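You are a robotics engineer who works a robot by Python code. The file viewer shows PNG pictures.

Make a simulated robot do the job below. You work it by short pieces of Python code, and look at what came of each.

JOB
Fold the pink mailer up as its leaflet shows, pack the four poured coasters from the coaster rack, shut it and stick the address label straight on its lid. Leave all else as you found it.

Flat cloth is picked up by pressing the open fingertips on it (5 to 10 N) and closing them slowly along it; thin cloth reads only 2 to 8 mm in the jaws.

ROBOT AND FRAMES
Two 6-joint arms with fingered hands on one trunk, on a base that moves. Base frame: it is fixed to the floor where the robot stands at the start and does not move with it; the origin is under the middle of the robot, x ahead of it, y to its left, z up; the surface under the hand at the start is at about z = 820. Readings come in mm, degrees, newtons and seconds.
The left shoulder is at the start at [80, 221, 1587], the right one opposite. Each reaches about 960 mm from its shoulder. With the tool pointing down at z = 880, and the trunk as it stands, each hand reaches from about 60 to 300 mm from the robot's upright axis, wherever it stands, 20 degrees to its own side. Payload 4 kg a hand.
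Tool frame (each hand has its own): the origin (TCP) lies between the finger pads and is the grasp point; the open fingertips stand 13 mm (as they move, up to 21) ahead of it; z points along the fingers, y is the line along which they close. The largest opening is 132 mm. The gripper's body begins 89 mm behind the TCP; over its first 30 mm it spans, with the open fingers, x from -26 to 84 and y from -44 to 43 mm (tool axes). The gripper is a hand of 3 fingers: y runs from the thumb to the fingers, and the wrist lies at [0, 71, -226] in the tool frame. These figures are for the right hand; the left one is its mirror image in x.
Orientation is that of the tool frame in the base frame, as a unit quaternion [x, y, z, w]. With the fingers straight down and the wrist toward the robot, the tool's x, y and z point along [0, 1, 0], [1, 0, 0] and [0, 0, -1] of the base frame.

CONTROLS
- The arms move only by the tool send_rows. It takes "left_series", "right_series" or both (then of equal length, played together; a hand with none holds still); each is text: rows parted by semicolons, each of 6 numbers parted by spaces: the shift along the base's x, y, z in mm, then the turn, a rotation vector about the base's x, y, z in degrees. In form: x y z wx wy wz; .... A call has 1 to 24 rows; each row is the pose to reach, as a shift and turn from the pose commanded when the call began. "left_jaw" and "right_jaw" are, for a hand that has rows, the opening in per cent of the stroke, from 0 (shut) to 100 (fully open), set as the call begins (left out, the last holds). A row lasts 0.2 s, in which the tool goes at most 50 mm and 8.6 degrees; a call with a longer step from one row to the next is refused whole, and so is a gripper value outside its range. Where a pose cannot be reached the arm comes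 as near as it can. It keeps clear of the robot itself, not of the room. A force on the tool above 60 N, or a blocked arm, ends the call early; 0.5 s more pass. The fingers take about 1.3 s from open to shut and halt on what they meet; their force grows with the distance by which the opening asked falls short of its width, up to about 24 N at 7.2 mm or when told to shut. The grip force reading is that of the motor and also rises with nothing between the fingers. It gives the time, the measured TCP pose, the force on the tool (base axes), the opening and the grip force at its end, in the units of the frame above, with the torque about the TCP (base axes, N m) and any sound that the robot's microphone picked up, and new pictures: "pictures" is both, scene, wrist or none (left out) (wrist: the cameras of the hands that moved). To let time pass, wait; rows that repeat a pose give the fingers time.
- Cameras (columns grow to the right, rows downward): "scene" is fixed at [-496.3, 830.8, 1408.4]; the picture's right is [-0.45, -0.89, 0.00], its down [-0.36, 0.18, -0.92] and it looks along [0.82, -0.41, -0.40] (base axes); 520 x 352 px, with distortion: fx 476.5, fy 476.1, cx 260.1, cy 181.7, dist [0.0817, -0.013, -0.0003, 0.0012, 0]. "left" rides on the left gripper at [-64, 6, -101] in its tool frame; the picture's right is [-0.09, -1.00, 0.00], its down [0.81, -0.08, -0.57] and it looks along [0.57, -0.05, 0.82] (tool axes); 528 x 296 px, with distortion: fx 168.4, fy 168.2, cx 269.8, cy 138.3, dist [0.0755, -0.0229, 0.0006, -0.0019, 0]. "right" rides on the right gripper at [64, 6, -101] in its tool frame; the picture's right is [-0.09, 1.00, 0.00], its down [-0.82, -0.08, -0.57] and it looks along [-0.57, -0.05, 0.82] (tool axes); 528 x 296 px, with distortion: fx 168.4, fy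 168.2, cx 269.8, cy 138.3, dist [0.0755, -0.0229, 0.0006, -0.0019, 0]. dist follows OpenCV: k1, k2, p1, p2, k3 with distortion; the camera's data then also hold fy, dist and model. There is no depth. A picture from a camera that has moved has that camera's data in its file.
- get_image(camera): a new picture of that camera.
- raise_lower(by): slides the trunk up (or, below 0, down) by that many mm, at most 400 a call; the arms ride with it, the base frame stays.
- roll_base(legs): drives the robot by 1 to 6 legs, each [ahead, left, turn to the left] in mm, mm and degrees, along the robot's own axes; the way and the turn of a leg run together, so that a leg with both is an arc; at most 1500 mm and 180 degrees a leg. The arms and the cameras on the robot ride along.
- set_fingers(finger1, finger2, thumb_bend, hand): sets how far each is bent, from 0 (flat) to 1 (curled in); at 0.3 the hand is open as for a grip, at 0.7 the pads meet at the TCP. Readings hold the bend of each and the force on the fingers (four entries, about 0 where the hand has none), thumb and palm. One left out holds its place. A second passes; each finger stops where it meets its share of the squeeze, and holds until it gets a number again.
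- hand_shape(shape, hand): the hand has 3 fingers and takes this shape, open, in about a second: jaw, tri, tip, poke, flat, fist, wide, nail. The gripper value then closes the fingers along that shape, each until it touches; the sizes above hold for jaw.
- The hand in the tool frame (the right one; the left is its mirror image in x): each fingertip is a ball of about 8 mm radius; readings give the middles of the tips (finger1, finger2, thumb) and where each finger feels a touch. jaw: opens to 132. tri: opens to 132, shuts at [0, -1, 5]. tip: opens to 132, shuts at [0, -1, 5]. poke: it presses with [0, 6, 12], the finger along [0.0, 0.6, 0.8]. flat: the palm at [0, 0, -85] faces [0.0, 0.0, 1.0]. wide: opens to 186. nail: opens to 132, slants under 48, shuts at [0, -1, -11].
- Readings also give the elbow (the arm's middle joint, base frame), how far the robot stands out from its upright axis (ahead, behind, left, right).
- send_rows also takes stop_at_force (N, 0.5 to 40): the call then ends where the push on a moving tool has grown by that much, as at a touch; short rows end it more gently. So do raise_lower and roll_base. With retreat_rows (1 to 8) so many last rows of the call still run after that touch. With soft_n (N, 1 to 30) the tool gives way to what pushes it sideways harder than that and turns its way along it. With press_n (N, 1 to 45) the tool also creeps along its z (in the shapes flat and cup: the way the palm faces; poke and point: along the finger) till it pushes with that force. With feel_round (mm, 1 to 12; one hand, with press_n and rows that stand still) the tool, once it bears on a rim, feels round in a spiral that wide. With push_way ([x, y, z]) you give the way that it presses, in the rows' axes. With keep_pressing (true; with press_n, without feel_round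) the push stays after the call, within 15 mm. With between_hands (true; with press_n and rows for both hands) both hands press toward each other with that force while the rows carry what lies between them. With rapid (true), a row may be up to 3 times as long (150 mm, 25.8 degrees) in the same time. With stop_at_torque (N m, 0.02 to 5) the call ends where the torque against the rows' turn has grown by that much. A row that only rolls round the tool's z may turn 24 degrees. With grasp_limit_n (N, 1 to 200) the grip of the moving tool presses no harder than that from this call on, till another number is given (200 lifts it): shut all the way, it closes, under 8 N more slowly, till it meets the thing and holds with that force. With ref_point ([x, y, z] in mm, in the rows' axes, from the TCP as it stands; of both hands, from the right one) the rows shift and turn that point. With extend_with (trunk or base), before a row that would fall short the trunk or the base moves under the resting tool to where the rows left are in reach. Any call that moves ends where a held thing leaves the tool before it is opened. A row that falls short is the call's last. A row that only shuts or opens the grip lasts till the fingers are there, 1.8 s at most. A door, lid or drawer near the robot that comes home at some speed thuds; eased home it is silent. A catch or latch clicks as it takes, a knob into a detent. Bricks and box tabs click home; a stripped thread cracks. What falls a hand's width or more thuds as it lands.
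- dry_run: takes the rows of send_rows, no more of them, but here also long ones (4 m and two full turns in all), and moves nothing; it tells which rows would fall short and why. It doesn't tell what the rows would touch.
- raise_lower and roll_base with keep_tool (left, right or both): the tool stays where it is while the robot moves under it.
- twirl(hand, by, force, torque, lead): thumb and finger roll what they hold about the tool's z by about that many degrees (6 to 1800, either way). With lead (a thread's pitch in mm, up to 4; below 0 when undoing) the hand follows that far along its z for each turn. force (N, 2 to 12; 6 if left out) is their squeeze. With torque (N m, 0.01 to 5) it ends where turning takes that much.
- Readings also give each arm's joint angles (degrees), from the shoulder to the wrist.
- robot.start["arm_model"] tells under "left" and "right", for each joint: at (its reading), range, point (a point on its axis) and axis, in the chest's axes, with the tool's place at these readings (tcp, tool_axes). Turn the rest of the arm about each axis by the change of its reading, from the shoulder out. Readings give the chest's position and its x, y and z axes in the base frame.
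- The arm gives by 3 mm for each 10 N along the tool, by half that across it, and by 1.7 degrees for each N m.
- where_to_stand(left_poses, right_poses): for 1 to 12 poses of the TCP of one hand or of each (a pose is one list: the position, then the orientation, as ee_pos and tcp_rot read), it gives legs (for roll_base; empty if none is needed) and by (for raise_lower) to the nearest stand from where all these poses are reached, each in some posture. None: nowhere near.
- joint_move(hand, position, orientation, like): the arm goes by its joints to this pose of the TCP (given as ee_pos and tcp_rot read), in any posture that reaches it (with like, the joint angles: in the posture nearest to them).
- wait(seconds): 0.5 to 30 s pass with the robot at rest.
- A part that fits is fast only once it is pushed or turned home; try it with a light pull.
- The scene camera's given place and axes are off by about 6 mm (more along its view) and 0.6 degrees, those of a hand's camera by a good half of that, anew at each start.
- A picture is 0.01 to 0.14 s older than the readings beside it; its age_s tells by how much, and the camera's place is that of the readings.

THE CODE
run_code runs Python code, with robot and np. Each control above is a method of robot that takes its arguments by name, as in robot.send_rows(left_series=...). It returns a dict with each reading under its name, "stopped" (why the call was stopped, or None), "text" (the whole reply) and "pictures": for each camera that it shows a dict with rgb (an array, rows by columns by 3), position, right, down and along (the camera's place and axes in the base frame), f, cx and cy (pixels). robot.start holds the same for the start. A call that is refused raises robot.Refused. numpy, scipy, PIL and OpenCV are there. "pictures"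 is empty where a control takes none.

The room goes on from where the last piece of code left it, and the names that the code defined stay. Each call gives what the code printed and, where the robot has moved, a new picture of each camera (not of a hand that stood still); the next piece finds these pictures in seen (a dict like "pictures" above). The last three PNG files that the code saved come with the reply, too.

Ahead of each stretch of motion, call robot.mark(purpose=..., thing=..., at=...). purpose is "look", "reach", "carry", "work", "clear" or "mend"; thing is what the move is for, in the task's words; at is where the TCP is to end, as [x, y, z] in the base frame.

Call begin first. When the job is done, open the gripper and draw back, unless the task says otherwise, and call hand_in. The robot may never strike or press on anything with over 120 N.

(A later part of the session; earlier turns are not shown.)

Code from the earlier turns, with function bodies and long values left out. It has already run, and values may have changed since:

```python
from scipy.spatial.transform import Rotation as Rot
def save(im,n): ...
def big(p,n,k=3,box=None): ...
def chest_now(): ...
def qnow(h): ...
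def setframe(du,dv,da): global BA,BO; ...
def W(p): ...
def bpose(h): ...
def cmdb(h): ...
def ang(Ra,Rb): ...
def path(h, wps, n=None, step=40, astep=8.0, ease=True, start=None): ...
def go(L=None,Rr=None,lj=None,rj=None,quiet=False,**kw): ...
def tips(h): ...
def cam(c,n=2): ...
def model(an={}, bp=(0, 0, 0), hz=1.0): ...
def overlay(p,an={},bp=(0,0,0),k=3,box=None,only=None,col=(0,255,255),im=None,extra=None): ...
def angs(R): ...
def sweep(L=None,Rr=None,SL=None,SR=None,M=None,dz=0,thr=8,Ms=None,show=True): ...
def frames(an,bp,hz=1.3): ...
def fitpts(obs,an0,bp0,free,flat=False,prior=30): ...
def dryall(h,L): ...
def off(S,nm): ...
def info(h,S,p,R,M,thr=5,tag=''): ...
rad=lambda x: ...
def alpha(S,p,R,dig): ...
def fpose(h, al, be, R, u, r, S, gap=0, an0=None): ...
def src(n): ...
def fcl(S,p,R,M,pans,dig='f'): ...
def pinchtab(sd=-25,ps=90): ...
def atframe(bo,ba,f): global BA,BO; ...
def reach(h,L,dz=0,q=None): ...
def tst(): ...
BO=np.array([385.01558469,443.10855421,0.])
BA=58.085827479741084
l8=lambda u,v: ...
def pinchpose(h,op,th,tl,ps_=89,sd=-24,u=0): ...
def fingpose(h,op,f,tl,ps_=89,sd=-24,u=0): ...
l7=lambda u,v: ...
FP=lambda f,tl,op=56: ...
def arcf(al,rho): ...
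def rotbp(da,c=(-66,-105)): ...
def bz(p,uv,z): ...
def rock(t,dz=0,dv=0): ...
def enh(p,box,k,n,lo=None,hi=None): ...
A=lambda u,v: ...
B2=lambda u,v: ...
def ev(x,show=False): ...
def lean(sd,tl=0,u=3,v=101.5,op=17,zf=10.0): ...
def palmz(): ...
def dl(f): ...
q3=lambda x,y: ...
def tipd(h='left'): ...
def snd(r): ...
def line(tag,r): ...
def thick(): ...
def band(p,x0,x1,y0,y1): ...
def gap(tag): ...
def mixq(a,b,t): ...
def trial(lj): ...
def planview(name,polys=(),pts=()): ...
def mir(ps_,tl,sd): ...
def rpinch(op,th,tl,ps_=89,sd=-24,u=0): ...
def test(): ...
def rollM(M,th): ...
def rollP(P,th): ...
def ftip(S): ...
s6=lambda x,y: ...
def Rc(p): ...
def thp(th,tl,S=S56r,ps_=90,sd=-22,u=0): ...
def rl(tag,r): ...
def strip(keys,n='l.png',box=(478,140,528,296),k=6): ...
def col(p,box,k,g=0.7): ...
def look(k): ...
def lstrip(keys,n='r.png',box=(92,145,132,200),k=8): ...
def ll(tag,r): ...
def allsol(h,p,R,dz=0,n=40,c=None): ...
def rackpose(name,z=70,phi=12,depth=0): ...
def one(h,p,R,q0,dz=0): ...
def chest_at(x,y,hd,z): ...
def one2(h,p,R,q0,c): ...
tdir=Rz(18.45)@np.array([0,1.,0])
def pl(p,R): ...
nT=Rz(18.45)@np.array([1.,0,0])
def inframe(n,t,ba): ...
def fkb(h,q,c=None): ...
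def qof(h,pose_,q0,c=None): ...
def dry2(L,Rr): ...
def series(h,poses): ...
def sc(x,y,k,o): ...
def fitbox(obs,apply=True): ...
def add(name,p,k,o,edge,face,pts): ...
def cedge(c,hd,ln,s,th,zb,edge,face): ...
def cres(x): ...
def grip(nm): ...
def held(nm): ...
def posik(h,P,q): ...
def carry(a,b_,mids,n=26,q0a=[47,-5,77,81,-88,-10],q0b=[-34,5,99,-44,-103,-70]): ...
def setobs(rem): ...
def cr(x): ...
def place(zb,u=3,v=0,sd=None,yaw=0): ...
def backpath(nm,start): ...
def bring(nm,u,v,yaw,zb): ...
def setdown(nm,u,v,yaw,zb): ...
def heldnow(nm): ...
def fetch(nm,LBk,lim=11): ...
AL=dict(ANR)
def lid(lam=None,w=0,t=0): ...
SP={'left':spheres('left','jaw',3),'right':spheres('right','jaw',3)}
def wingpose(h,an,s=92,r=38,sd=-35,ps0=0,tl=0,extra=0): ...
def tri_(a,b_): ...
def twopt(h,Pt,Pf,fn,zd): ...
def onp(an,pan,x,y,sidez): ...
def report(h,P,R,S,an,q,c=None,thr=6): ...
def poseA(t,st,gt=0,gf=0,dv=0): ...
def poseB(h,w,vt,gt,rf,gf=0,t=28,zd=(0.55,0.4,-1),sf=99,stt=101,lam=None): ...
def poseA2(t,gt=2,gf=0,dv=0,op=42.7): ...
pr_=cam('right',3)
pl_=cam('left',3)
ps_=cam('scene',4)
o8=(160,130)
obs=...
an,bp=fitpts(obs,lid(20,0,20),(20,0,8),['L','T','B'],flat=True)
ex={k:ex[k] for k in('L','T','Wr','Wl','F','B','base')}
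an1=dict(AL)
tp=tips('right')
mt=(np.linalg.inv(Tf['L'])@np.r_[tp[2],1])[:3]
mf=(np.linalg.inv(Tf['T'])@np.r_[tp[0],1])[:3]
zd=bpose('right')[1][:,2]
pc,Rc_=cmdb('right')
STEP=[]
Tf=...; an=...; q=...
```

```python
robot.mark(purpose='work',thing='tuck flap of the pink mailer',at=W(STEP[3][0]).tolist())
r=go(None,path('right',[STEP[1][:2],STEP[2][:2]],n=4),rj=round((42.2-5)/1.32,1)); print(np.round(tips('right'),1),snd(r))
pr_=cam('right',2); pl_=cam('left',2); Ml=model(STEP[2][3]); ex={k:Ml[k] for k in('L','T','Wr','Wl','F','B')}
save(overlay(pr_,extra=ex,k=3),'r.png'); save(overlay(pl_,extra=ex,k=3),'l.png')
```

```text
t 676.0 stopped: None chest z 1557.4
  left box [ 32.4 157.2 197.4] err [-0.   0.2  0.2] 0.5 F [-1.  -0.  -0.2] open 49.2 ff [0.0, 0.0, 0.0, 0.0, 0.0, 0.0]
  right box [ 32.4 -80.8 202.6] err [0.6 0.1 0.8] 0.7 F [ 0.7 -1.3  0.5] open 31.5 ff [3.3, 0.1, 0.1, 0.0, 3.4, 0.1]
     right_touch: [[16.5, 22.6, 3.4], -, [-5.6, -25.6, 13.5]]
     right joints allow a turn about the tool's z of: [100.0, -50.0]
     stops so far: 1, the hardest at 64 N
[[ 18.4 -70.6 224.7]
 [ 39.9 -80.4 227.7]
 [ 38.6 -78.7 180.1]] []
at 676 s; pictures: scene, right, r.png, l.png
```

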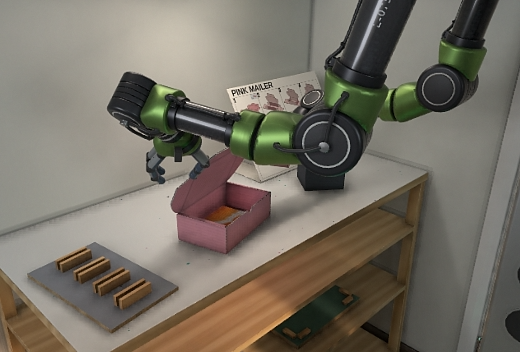

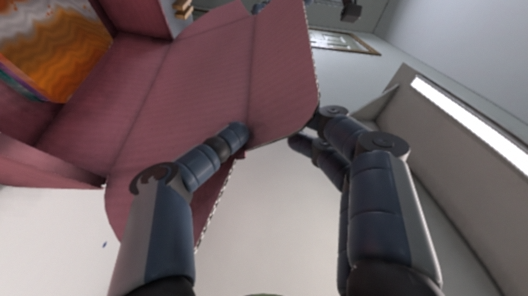

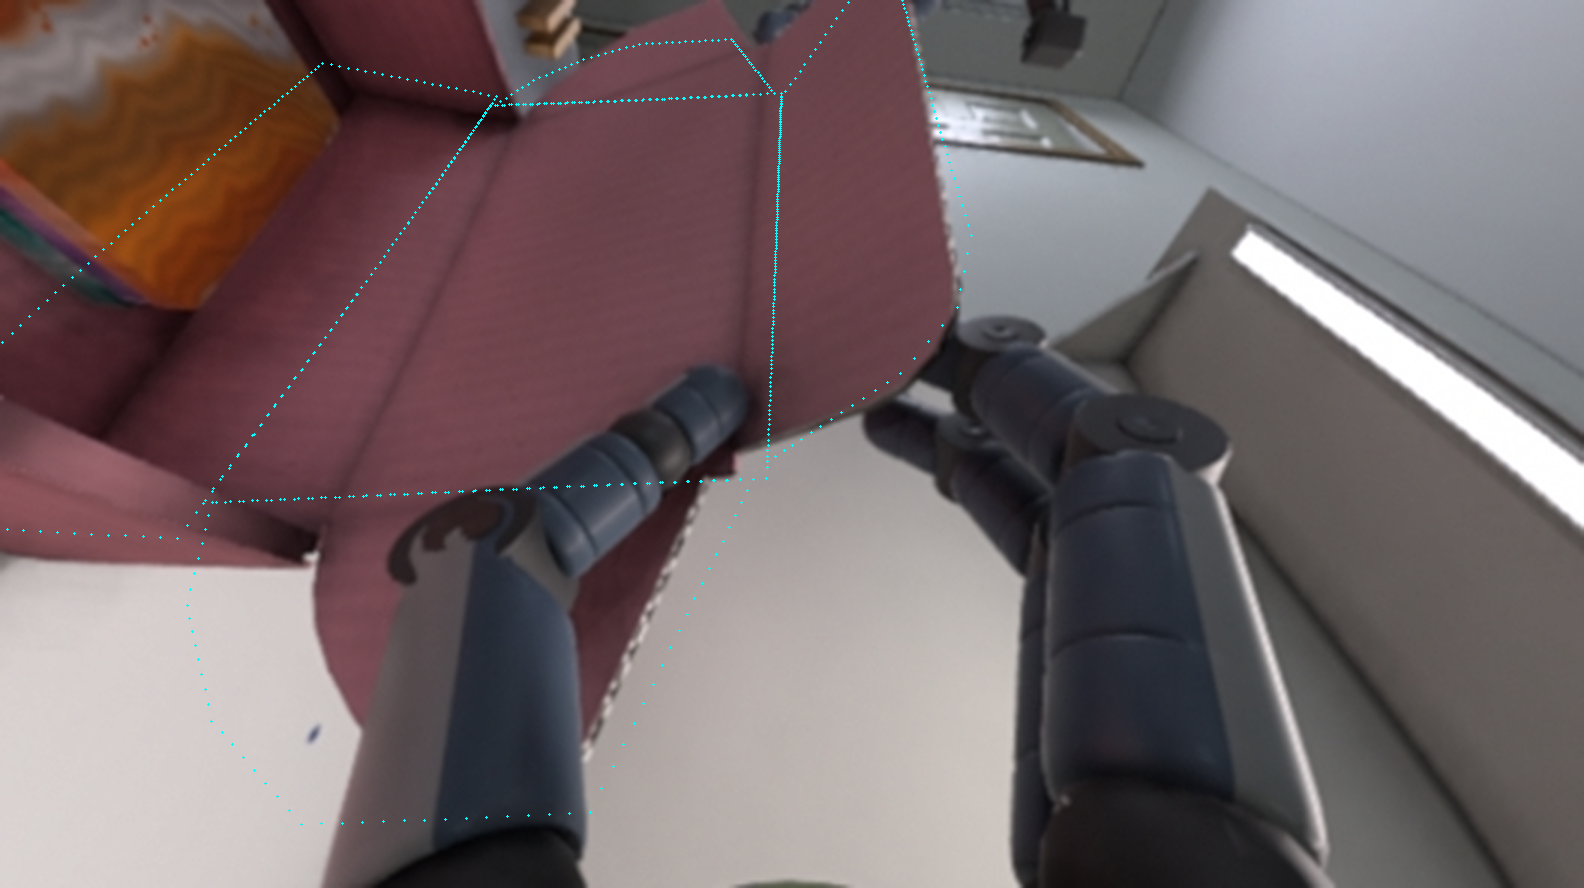

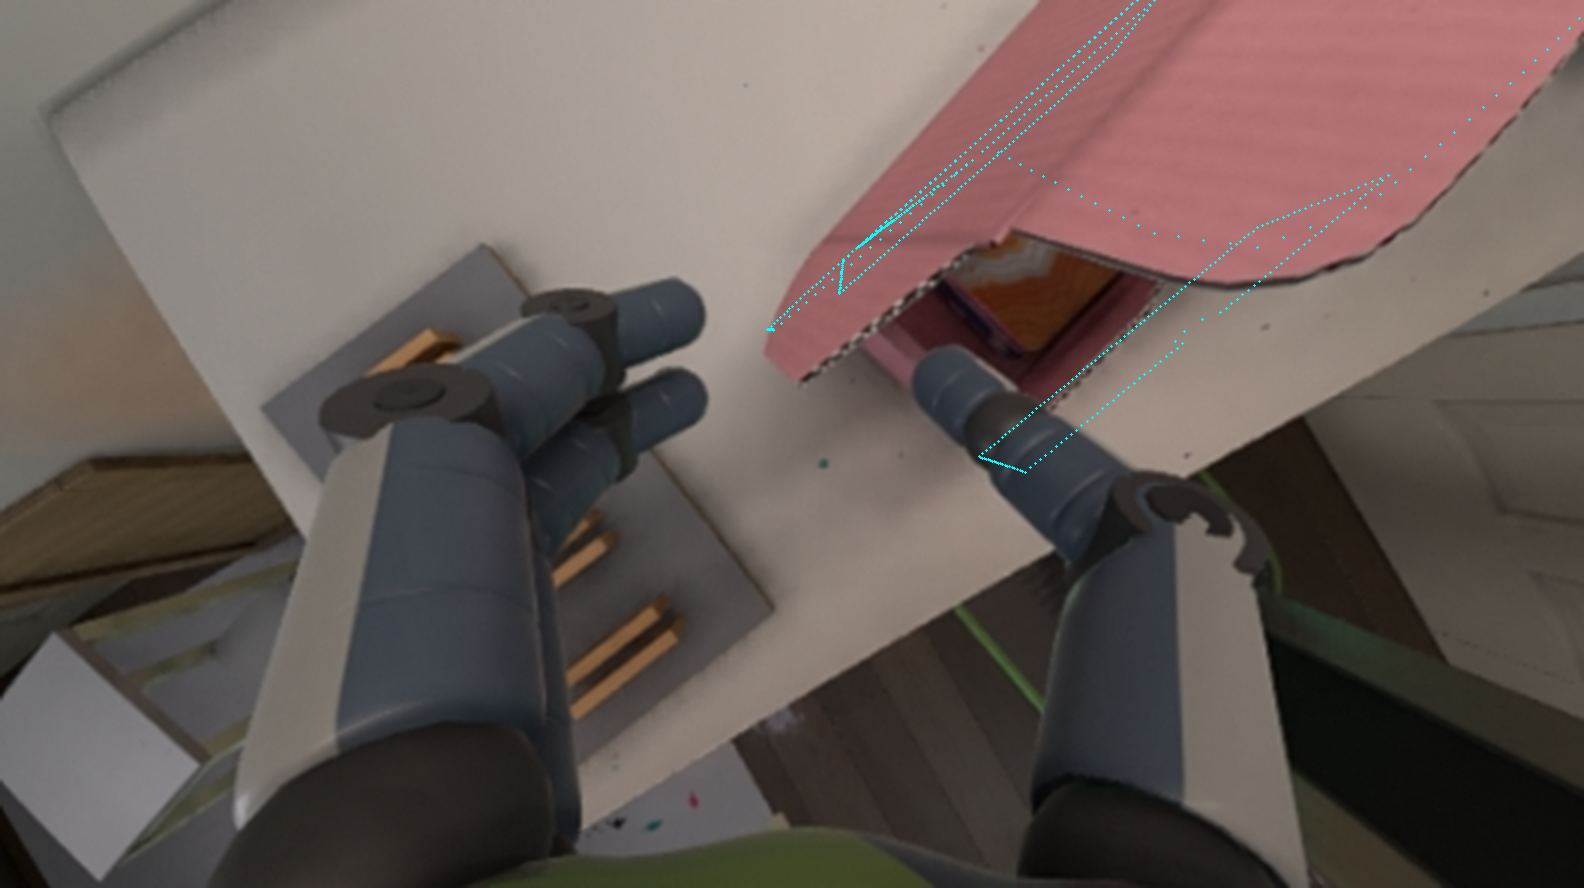

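```python
ps_=cam('scene',4); big(ps_,'s.png',8,(160,130,300,270))
```

```text
at 676 s; pictures: s.png
```

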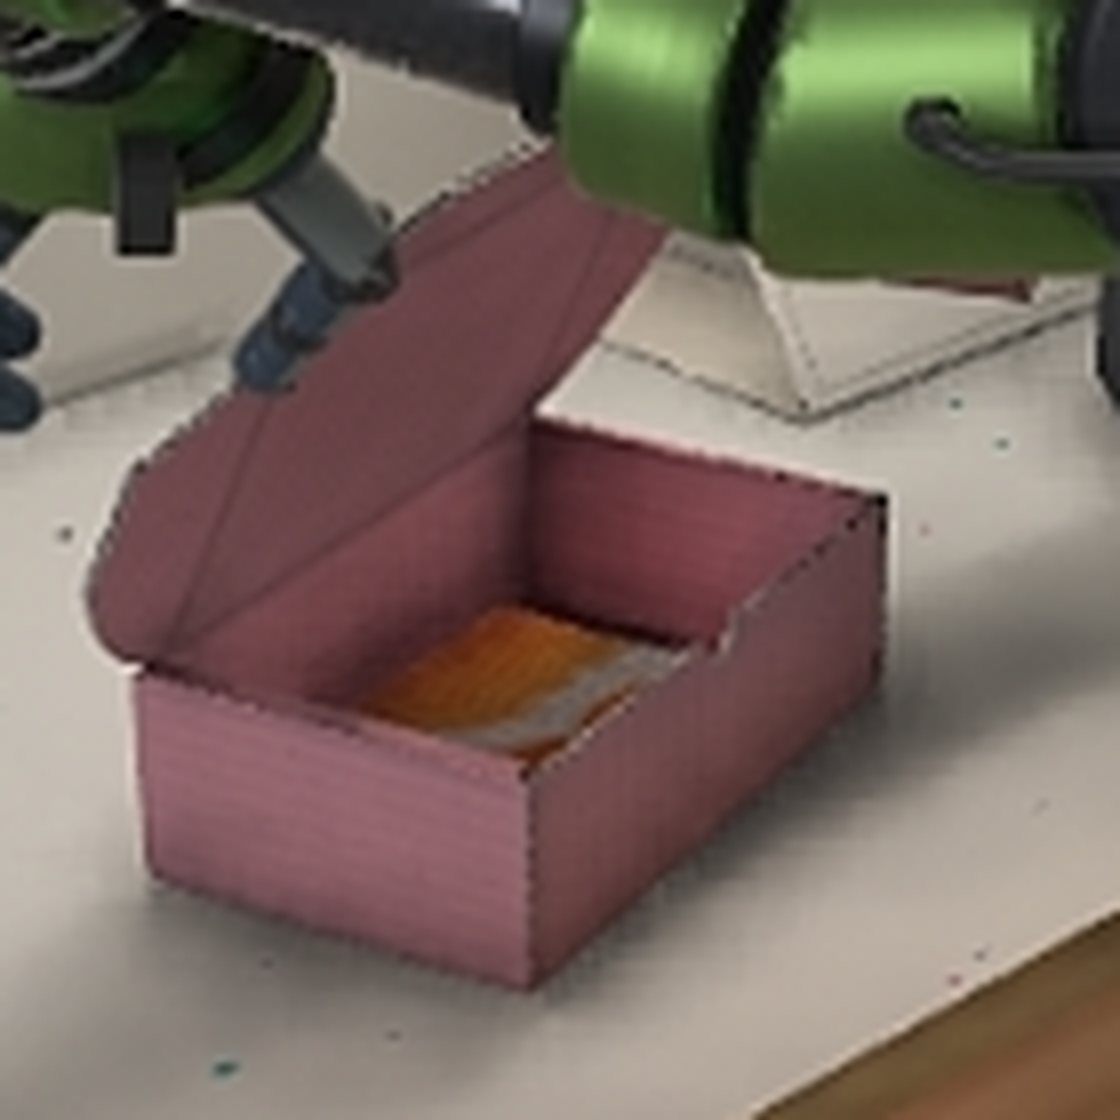

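```python
obs=[(ps_,sc(531,990,8,o8),'base',-66.6,109),(ps_,sc(150,875,8,o8),'base',66.6,109),(ps_,sc(882,680,8,o8),'base',-66.6,-109),
 (ps_,sc(172,650,8,o8),'L',133.7,96.6),(ps_,sc(533,413,8,o8),'L',133.7,-96.6),(ps_,sc(530,770,8,o8),'F',-134.8,106),(ps_,sc(884,497,8,o8),'F',-134.8,-106),
 (pr_,q3(517,118),'L',133.7,96.6),(pr_,q3(735,476),'L',263.2,-96.6),(pr_,q3(763,47),'L',263.2,94),(pr_,q3(718,0),'Wl',237,156.3),(pr_,q3(960,300),'T',325.8,-72),
 (pl_,q3(803,382),'Wl',237,156.3),(pl_,q3(1000,242),'L',263.2,96.6),(pl_,q3(1500,130),'T',325.8,72)]
an,bp=fitpts(obs,lid(25,0,35),(15,0,8),['L','T','B'],flat=True)
ex=model(an,bp); ex={k:ex[k] for k in('L','T','Wr','Wl','F','B','base')}
save(overlay(pr_,extra=ex,k=3),'r.png'); save(overlay(pl_,extra=ex,k=3),'l.png')
```

```text
bp [25.4  0.7  5.7] {'F': 90, 'B': 93.4, 'L': 19.7, 'EFl': 90, 'EBl': 90, 'EFr': 90, 'EBr': 90, 'Sl': 90, 'Il': 180, 'Sr': 90, 'Ir': 180, 'T': 8.9, 'Wl': 0, 'Wr': 0} err [ 0.2  0.9  0.4  1.4  1.9  0.6  0.2  4.7  1.2  0.9  2.9 12.1  1.3  3.8
 20.1]
at 676 s; pictures: r.png, l.png
```

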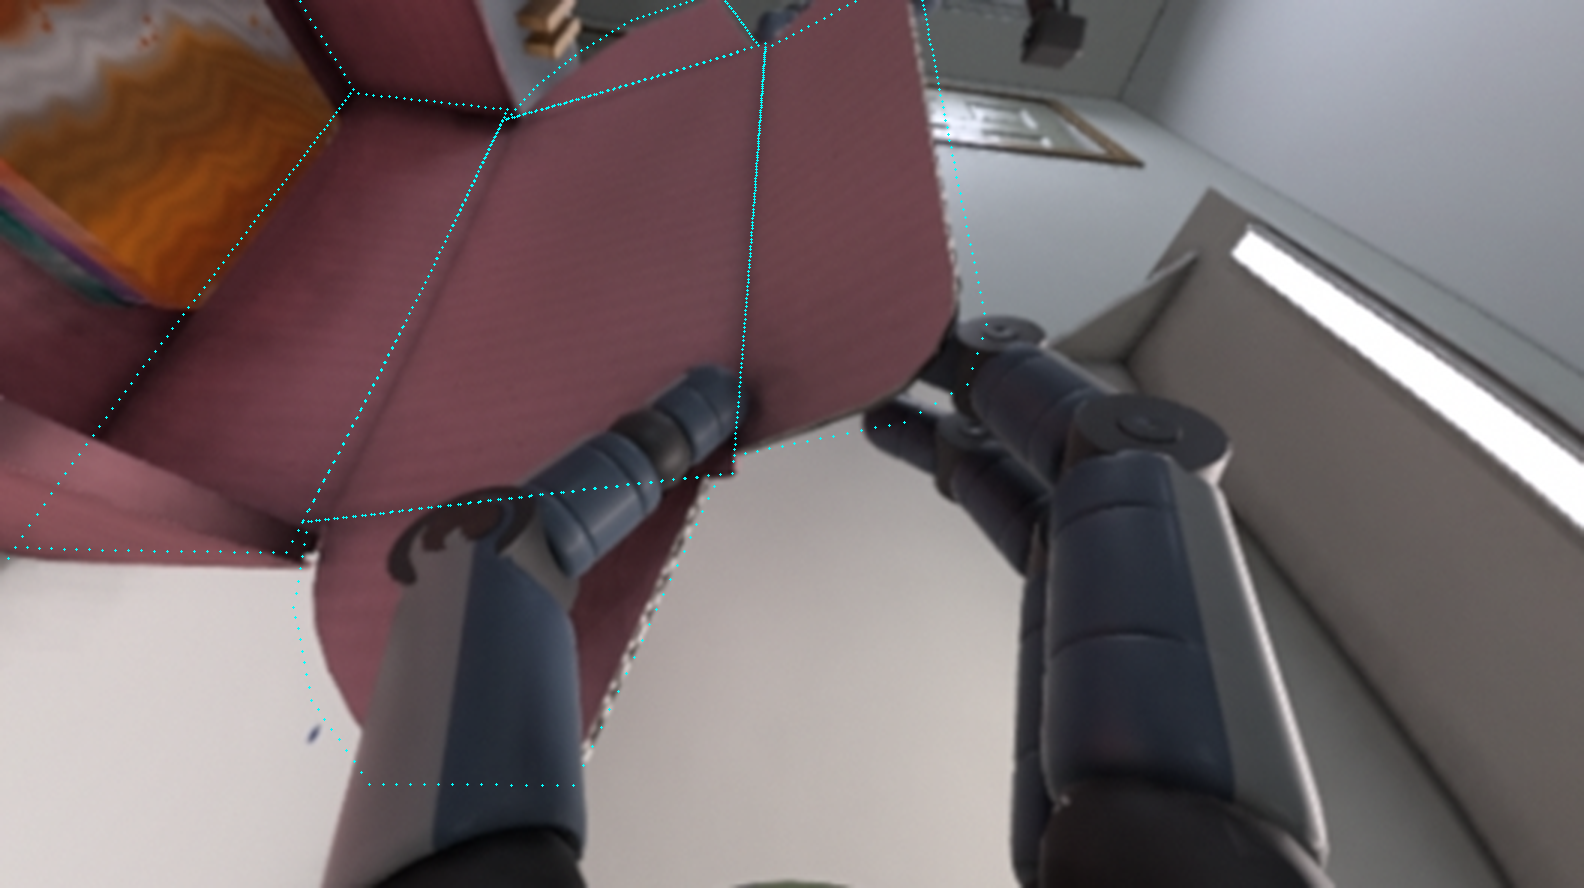

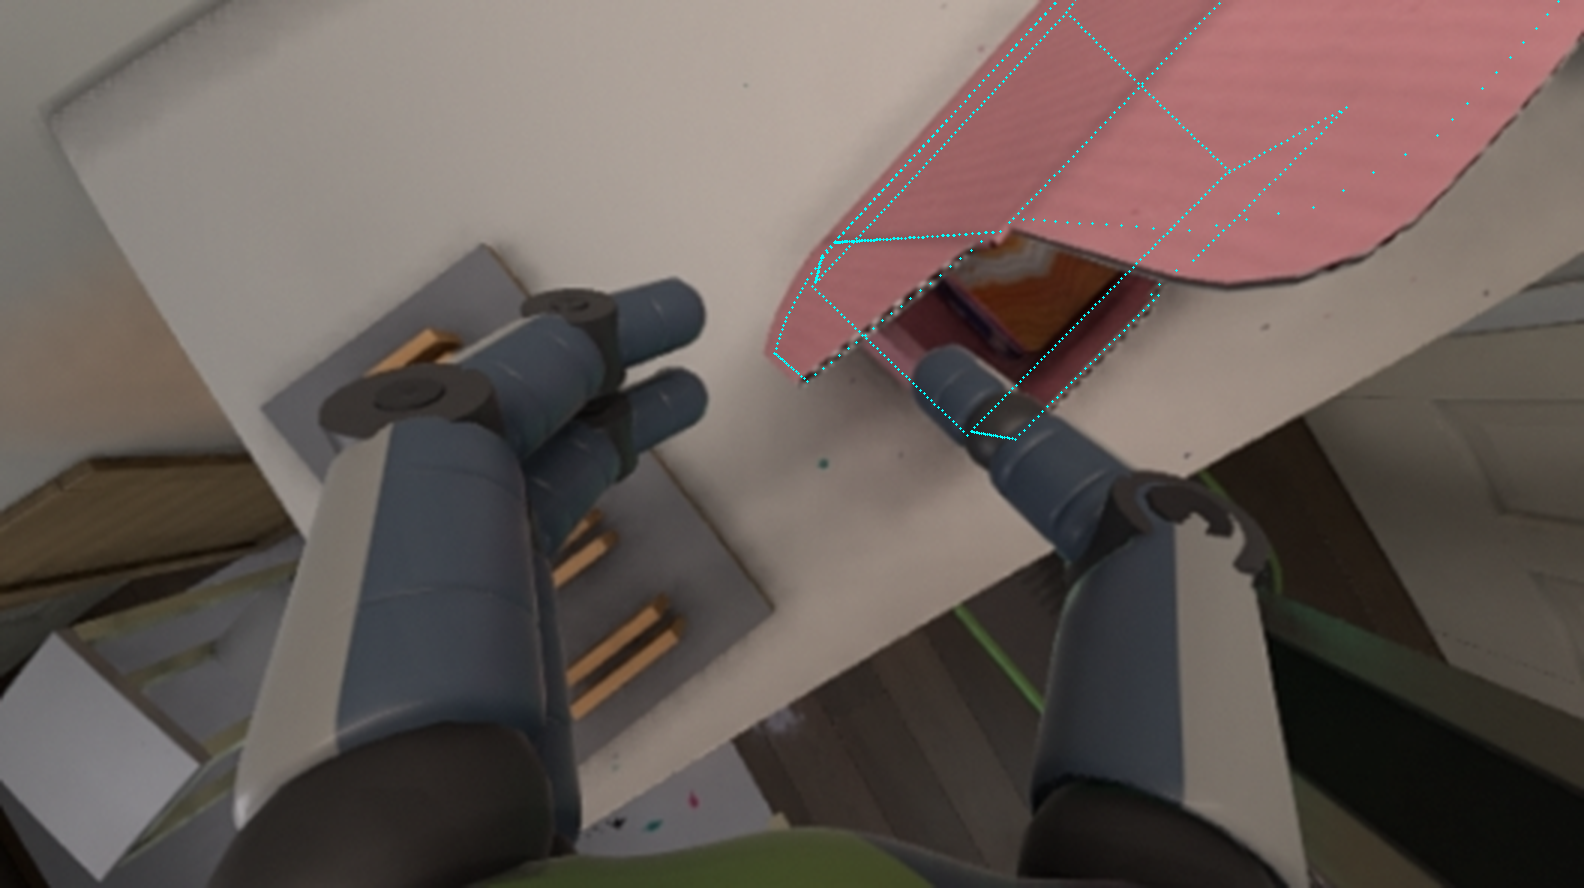

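```python
setframe(*bp[:3]); print(BO,BA,BO@nT,BO@tdir); AL.update(B=90)
def poseA3(lam,t,gt,gf,dv,st=112):
    an=lid(lam,0,t); return twopt('right',onp(an,'L',133.7+st,-80+dv,9.4+gt),onp(an,'T',263.2+40,-72+dv,-9.4-gf),'f1tip',[0.3,1,-0.05])
print(np.round(bpose('right')[0],1),np.round(poseA3(23,21,0,0,0)[0],1),ang(poseA3(23,21,0,0,0)[1],bpose('right')[1]))
wps=[poseA3(17,14,4,0,0)[:2],poseA3(11,9,8,3,-12)[:2],poseA3(10,8,10,5,-50)[:2]]
L_=path('right',wps,step=12,astep=6); print(poseA3(11,9,8,3,-12)[2],len(L_),dryall('right',L_))
robot.mark(purpose='clear',thing='tuck flap of the pink mailer',at=W(L_[-1][0]).tolist())
r=go(None,[cmdb('right')]+L_,rj=35)
pr_=cam('right',3); pl_=cam('left',3); ps_=cam('scene',3); Ml=model(lid(11,0,9)); ex={k:Ml[k] for k in('L','T','Wr','Wl','F','B')}
save(overlay(pr_,extra=ex,k=3),'r.png'); save(overlay(pl_,extra=ex,k=3),'l.png'); save(overlay(ps_,extra=ex,k=8,box=(150,120,290,260)),'s.png')
```

```text
[475.93059593 426.06865279   0.        ] 34.008019276099304 586.3087709759884 253.54773536565736
[ -1.1 -81.7 202.6] [  9.1 -82.  196.4] 10.85283725861919
46.79086419631963 10 every row is in reach
t 679.3 stopped: None chest z 1556.9
  left box [ 22.4 156.2 197.4] err [-0.1  1.3  0.2] 0.5 F [ 0.7 -0.4  1. ] open 49.2 ff [0.1, 0.1, 0.0, 0.1, 0.1, 0.0]
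  right box [  39.5 -134.3  206.8] err [-1.4 -2.2  1.5] 0.2 F [1.1 0.1 0.8] open 46.2 ff [0.0, 0.0, 0.1, 0.1, 0.0, 0.0]
     right joints allow a turn about the tool's z of: [30.0, -90.0]
     stops so far: 1, the hardest at 64 N
at 679 s; pictures: scene, right, r.png, l.png, s.png
```

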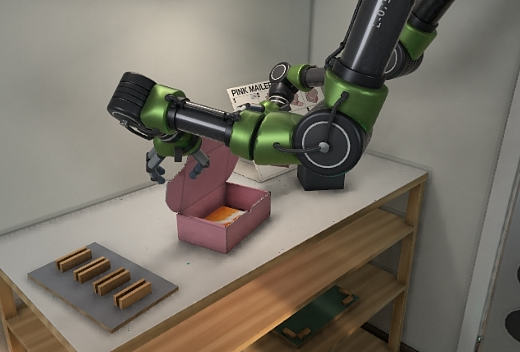

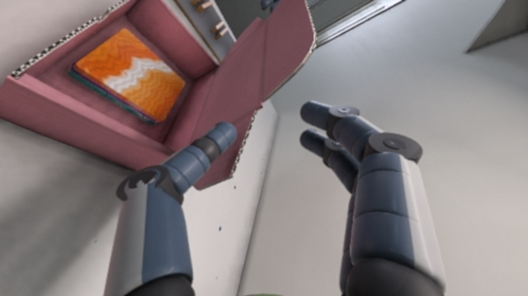

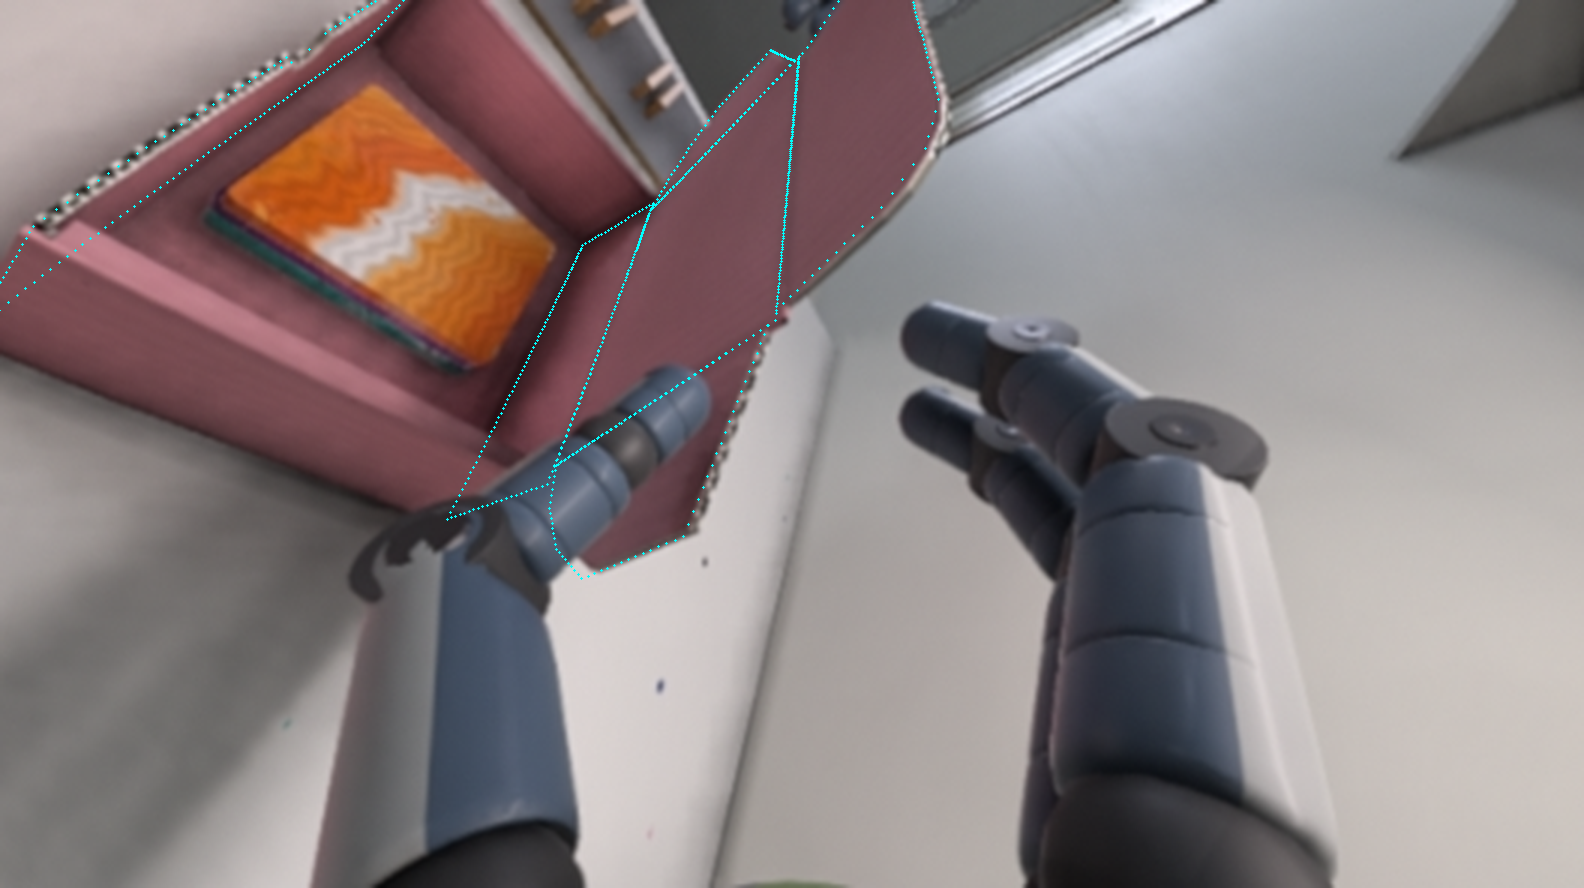

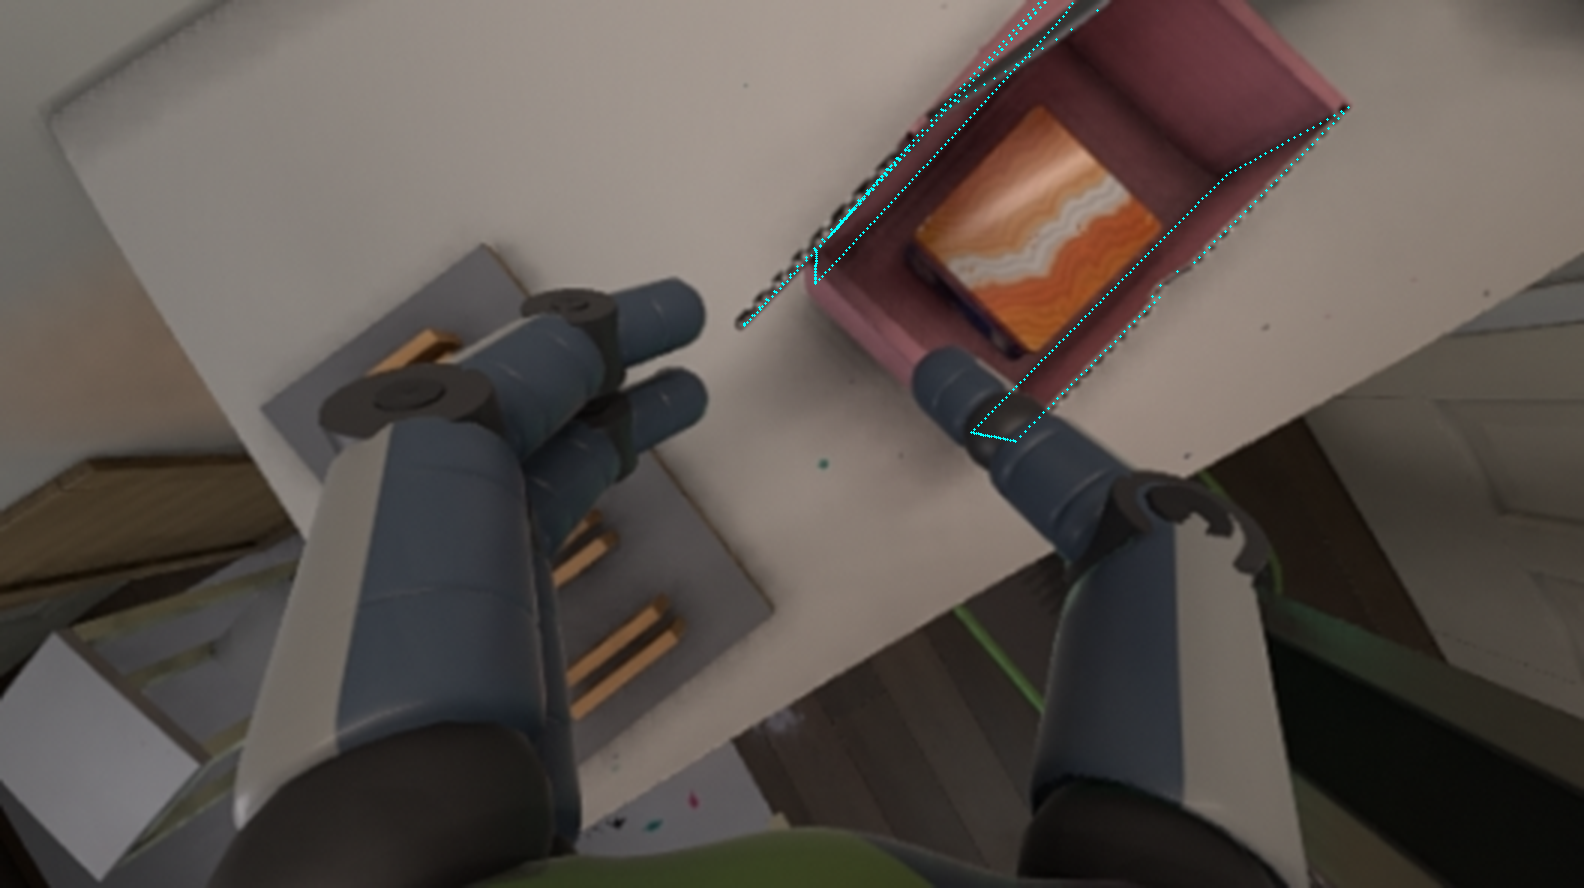

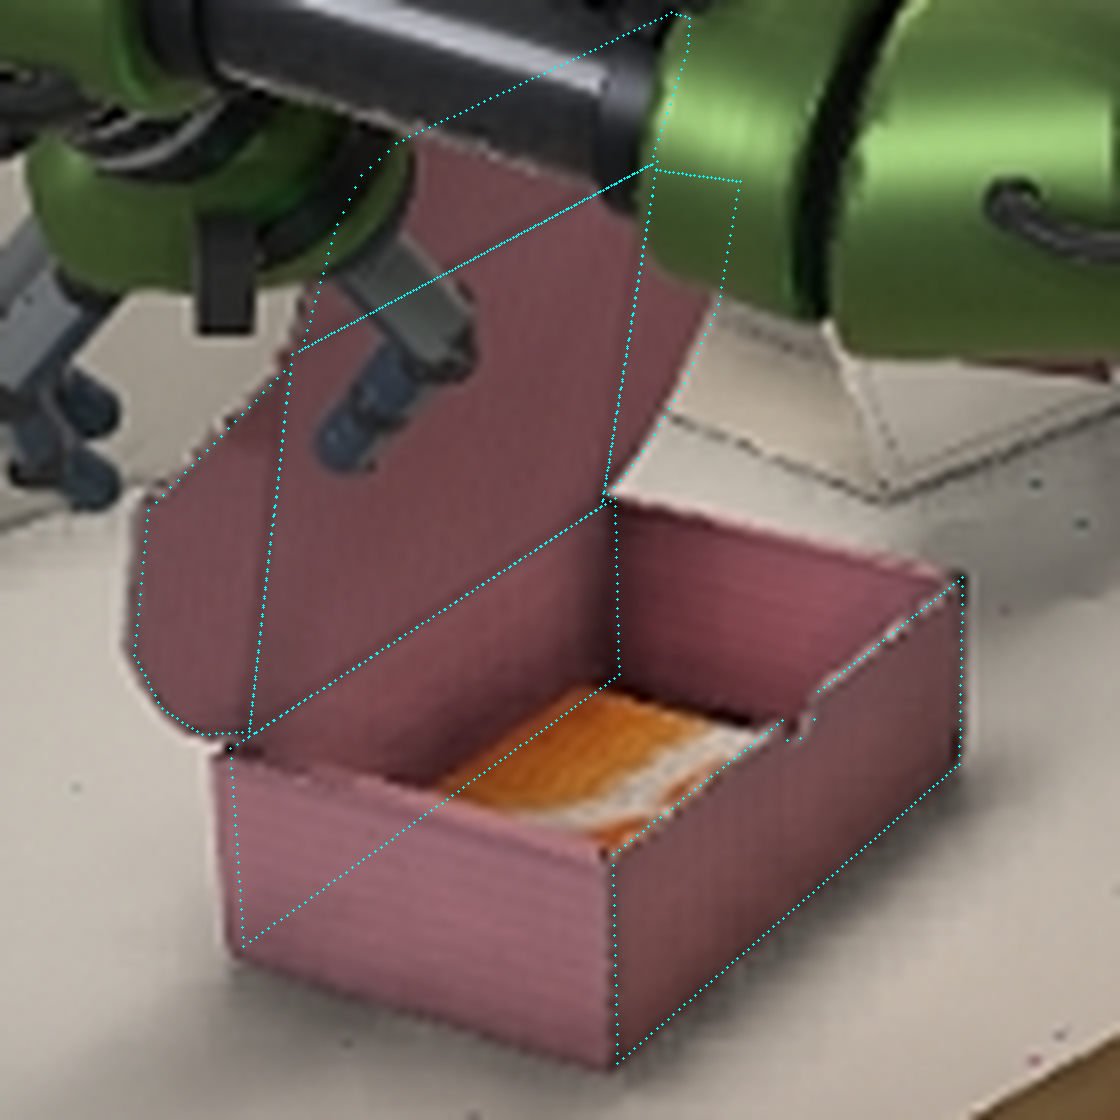

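```python
LAM=10.5; TK=9; ch=chest_now()
SEQB=[(0,84,6,46,7,.62),(0,84,0,46,2,.62),(20,84,0,46,1.5,.62),(40,84,0,46,1,.66),(58,84,0.5,46,0.5,.68),(76,85,13,47,0,.62)]
def seqB(h):
    out=[]
    for w,vt,gt,rf,gf,zx in SEQB:
        P,R,op,S=poseB(h,w,vt,gt,rf,gf,t=TK,zd=(zx,0.4 if w<50 else 0.3,-1),lam=LAM); out.append((P,R,op,S,lid(LAM,w,TK)))
    return out
for h in('left','right'):
    print('B',h); q=qnow(h) if h=='left' else np.array([0,10,80,50,-80,40.])
    for P,R,op,S,an in seqB(h): print(an['Wl'],round(op),angs(R),end=''); q=report(h,P,R,S,an,q,thr=4)
    for lam,w in((LAM,93),(25,93),(40,92),(52,91)):
        an=lid(lam,w,TK); P,R=wingpose(h,an,s=97,r=38,sd=-20); print(lam,angs(R),end=''); q=report(h,P,R,SP[h],an,q,thr=-1)
```

```text
B left
0 50 [54, 10, -35]    [50, 111, 174] [0.55, -0.23, -0.8] [4, 5, 91, 43, -90, 42] 24 [148, 225] {} {}
0 45 [62, 9, -35]    [51, 111, 174] [0.56, -0.16, -0.81] [2, 4, 93, 42, -85, 51] 30 [139, 223] {'thtip-L': -0.2, 'th3-L': 2.6, 'f2tip-Wl': 2.2, 'f23-Wl': 0.2, 'f22-Wl': 3.8} {}
20 43 [77, 6, -32]    [44, 112, 172] [0.54, -0.04, -0.84] [0, 1, 96, 40, -76, 67] 38 [122, 219] {'thtip-L': -0.2, 'th3-L': 2.0, 'f23-Wl': 0.5, 'f2tip-Wl': 1.7} {}
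40 39 [92, 3, -29]    [36, 111, 171] [0.48, 0.05, -0.88] [-4, 0, 98, 35, -68, 85] 47 [114, 217] {'thtip-L': -0.2, 'th3-L': 1.0, 'th2-L': 2.9, 'f23-Wl': 0.8, 'f2tip-Wl': 1.1} {}
58 34 [105, 0, -25]    [30, 108, 169] [0.4, 0.1, -0.91] [-6, 0, 99, 29, -62, 103] 48 [111, 216] {'thtip-L': 0.3, 'th3-L': 0.5, 'th2-L': 0.4, 'th1-T': -1.0, 'th2-T': 0.9, 'f23-Wl': 1.1, 'f2tip-Wl': 0.6} {}
76 21 [105, -1, -20]    [20, 102, 167] [0.33, 0.07, -0.94] [-6, 0, 99, 31, -65, 106] 48 [116, 216] {'f23-Wl': 2.4, 'f2tip-Wl': 0.1} {}
10.5 [93, -1, -30]    [9, 95, 161] [0.51, 0.02, -0.86] [-6, -5, 100, 37, -61, 86] 46 [80, 219] {} {}
25 [93, -1, -45]    [-12, 95, 143] [0.71, 0.02, -0.71] [-9, -14, 100, 44, -42, 69] 47 [22, 228] {} {}
40 [92, -1, -60]    [-29, 95, 121] [0.87, 0.01, -0.5] [-11, -18, 91, 75, -25, 27] 47 [-4, 236] {} {}
52 [91, -1, -72]    [-37, 96, 100] [0.95, 0.01, -0.31] [-13, -17, 78, 123, -26, -29] 40 [5, 236] {} {}
B right
0 50 [-54, 10, 35]    [50, -111, 174] [0.55, 0.23, -0.8] [-4, 12, 82, 43, -91, 39] 23 [193, -213] {} {}
0 45 [-62, 9, 35]    [51, -111, 174] [0.56, 0.16, -0.81] [-6, 11, 84, 43, -86, 47] 28 [183, -211] {'thtip-L': -0.2, 'th3-L': 2.6, 'f2tip-Wr': 2.2, 'f23-Wr': 0.2, 'f22-Wr': 3.8} {}
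20 43 [-77, 6, 32]    [44, -112, 172] [0.54, 0.04, -0.84] [-8, 8, 88, 41, -78, 63] 37 [164, -209] {'thtip-L': -0.2, 'th3-L': 2.0, 'f23-Wr': 0.5, 'f2tip-Wr': 1.7} {}
40 39 [-92, 3, 29]    [36, -111, 171] [0.48, -0.05, -0.88] [-11, 6, 90, 37, -70, 81] 45 [154, -207] {'thtip-L': -0.2, 'th3-L': 1.0, 'th2-L': 2.9, 'f23-Wr': 0.8, 'f2tip-Wr': 1.1} {}
58 34 [-105, 0, 25]    [30, -108, 169] [0.4, -0.1, -0.91] [-13, 6, 92, 32, -63, 98] 51 [149, -205] {'thtip-L': 0.3, 'th3-L': 0.5, 'th2-L': 0.4, 'th1-T': -1.0, 'th2-T': 0.9, 'f23-Wr': 1.1, 'f2tip-Wr': 0.6} {}
76 21 [-105, -1, 20]    [20, -102, 167] [0.33, -0.07, -0.94] [-13, 7, 91, 33, -67, 101] 48 [154, -204] {'f23-Wr': 2.4, 'f2tip-Wr': 0.1} {}
10.5 [-93, -1, 30]    [9, -95, 161] [0.51, -0.02, -0.86] [-13, 1, 94, 40, -64, 81] 50 [120, -212] {} {}
25 [-93, -1, 45]    [-12, -95, 143] [0.71, -0.02, -0.71] [-14, -8, 95, 48, -47, 63] 52 [61, -226] {} {}
40 [-92, -1, 60]    [-29, -95, 121] [0.87, -0.01, -0.5] [-15, -13, 87, 75, -32, 26] 53 [31, -234] {} {}
52 [-91, -1, 72]    [-37, -96, 100] [0.95, -0.01, -0.31] [-15, -12, 74, 110, -33, -19] 53 [38, -232] {} {}
at 679 s; pictures: none, as the robot has not moved
```

```python
BL,BR=seqB('left'),seqB('right'); Ml=model(lid(LAM,0,TK))
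pL,RL=BL[0][:2]; pR,RR=BR[0][:2]
LX=path('left',[(pL+[1,36,12],RL),(pL+[0,14,4],RL),(pL,RL)],n=13)
RX=path('right',[(pR+[-2,-42,32],Rot.from_matrix([cmdb('right')[1],RR]).mean().as_matrix()),(pR+[1,-34,16],RR),(pR+[0,-14,4],RR),(pR,RR)],n=13)
print(max(ang(a[1],b_[1]) for a,b_ in zip([cmdb('right')]+RX,RX)))
res=sweep(LX,RX,BL[0][3],BR[0][3],Ml,thr=6); print(dry2(LX,RX))
```

```text
8.079627375398468
13 rows {'l J6': (4.1, 0), 'r J6': (14.1, 5), 'l thtip-Wl': (2.9, 8), 'l th3-Wl': (5.8, 8), 'l thtip-L': (5.4, 11), 'r thtip-Wr': (2.1, 11), 'r th3-Wr': (5.4, 11), 'l f23-Wl': (5.5, 12), 'r thtip-L': (5.8, 12), 'r f23-Wr': (5.5, 12)}
  end q {'left': [4, 5, 91, 43, -90, 42], 'right': [-4, 12, 82, 43, -91, 39]}
['every row is in reach']
at 679 s; pictures: scene
```

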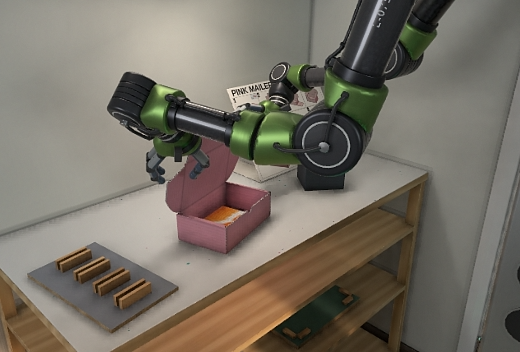

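```python
LX=path('left',[(pL+[-2,36,12],RL),(pL+[-2,14,4],RL),(pL+[-1,0,0],RL)],n=13)
RX=path('right',[(pR+[-4,-42,32],Rot.from_matrix([cmdb('right')[1],RR]).mean().as_matrix()),(pR+[-2,-34,16],RR),(pR+[-2,-14,4],RR),(pR+[-1,0,0],RR)],n=13)
robot.mark(purpose='reach',thing='lid wings of the pink mailer',at=W(pL).tolist())
r=go(LX,RX,lj=38,rj=38)
def views(an,keys=('L','T','Wr','Wl','F','B'),box=(150,120,310,280)):
    global pr_,pl_,ps_
    pr_=cam('right',2); pl_=cam('left',2); ps_=cam('scene',3); Mx=model(an); ex={k:Mx[k] for k in keys}
    save(overlay(pr_,extra=ex,k=3),'r.png'); save(overlay(pl_,extra=ex,k=3),'l.png'); save(overlay(ps_,extra=ex,k=7,box=box),'s.png')
views(lid(LAM,0,TK))
```

```text
t 683.3 stopped: None chest z 1557.0
  left box [ 46.9 112.3 174.3] err [-2.2  1.4  0.5] 0.3 F [ 0.4 -0.8 -0.6] open 49.2 ff [0.0, 0.0, 0.0, 0.0, 0.0, 0.0]
  right box [  49.4 -109.9  174. ] err [0.3 1.1 0.2] 0.2 F [ 0.5 -0.2  0.1] open 49.7 ff [0.0, 0.0, 0.0, 0.0, 0.0, 0.1]
     left joints allow a turn about the tool's z of: [220.0, -110.0]
     right joints allow a turn about the tool's z of: [110.0, -220.0]
     stops so far: 1, the hardest at 64 N
at 683 s; pictures: scene, right, left, r.png, l.png, s.png
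```

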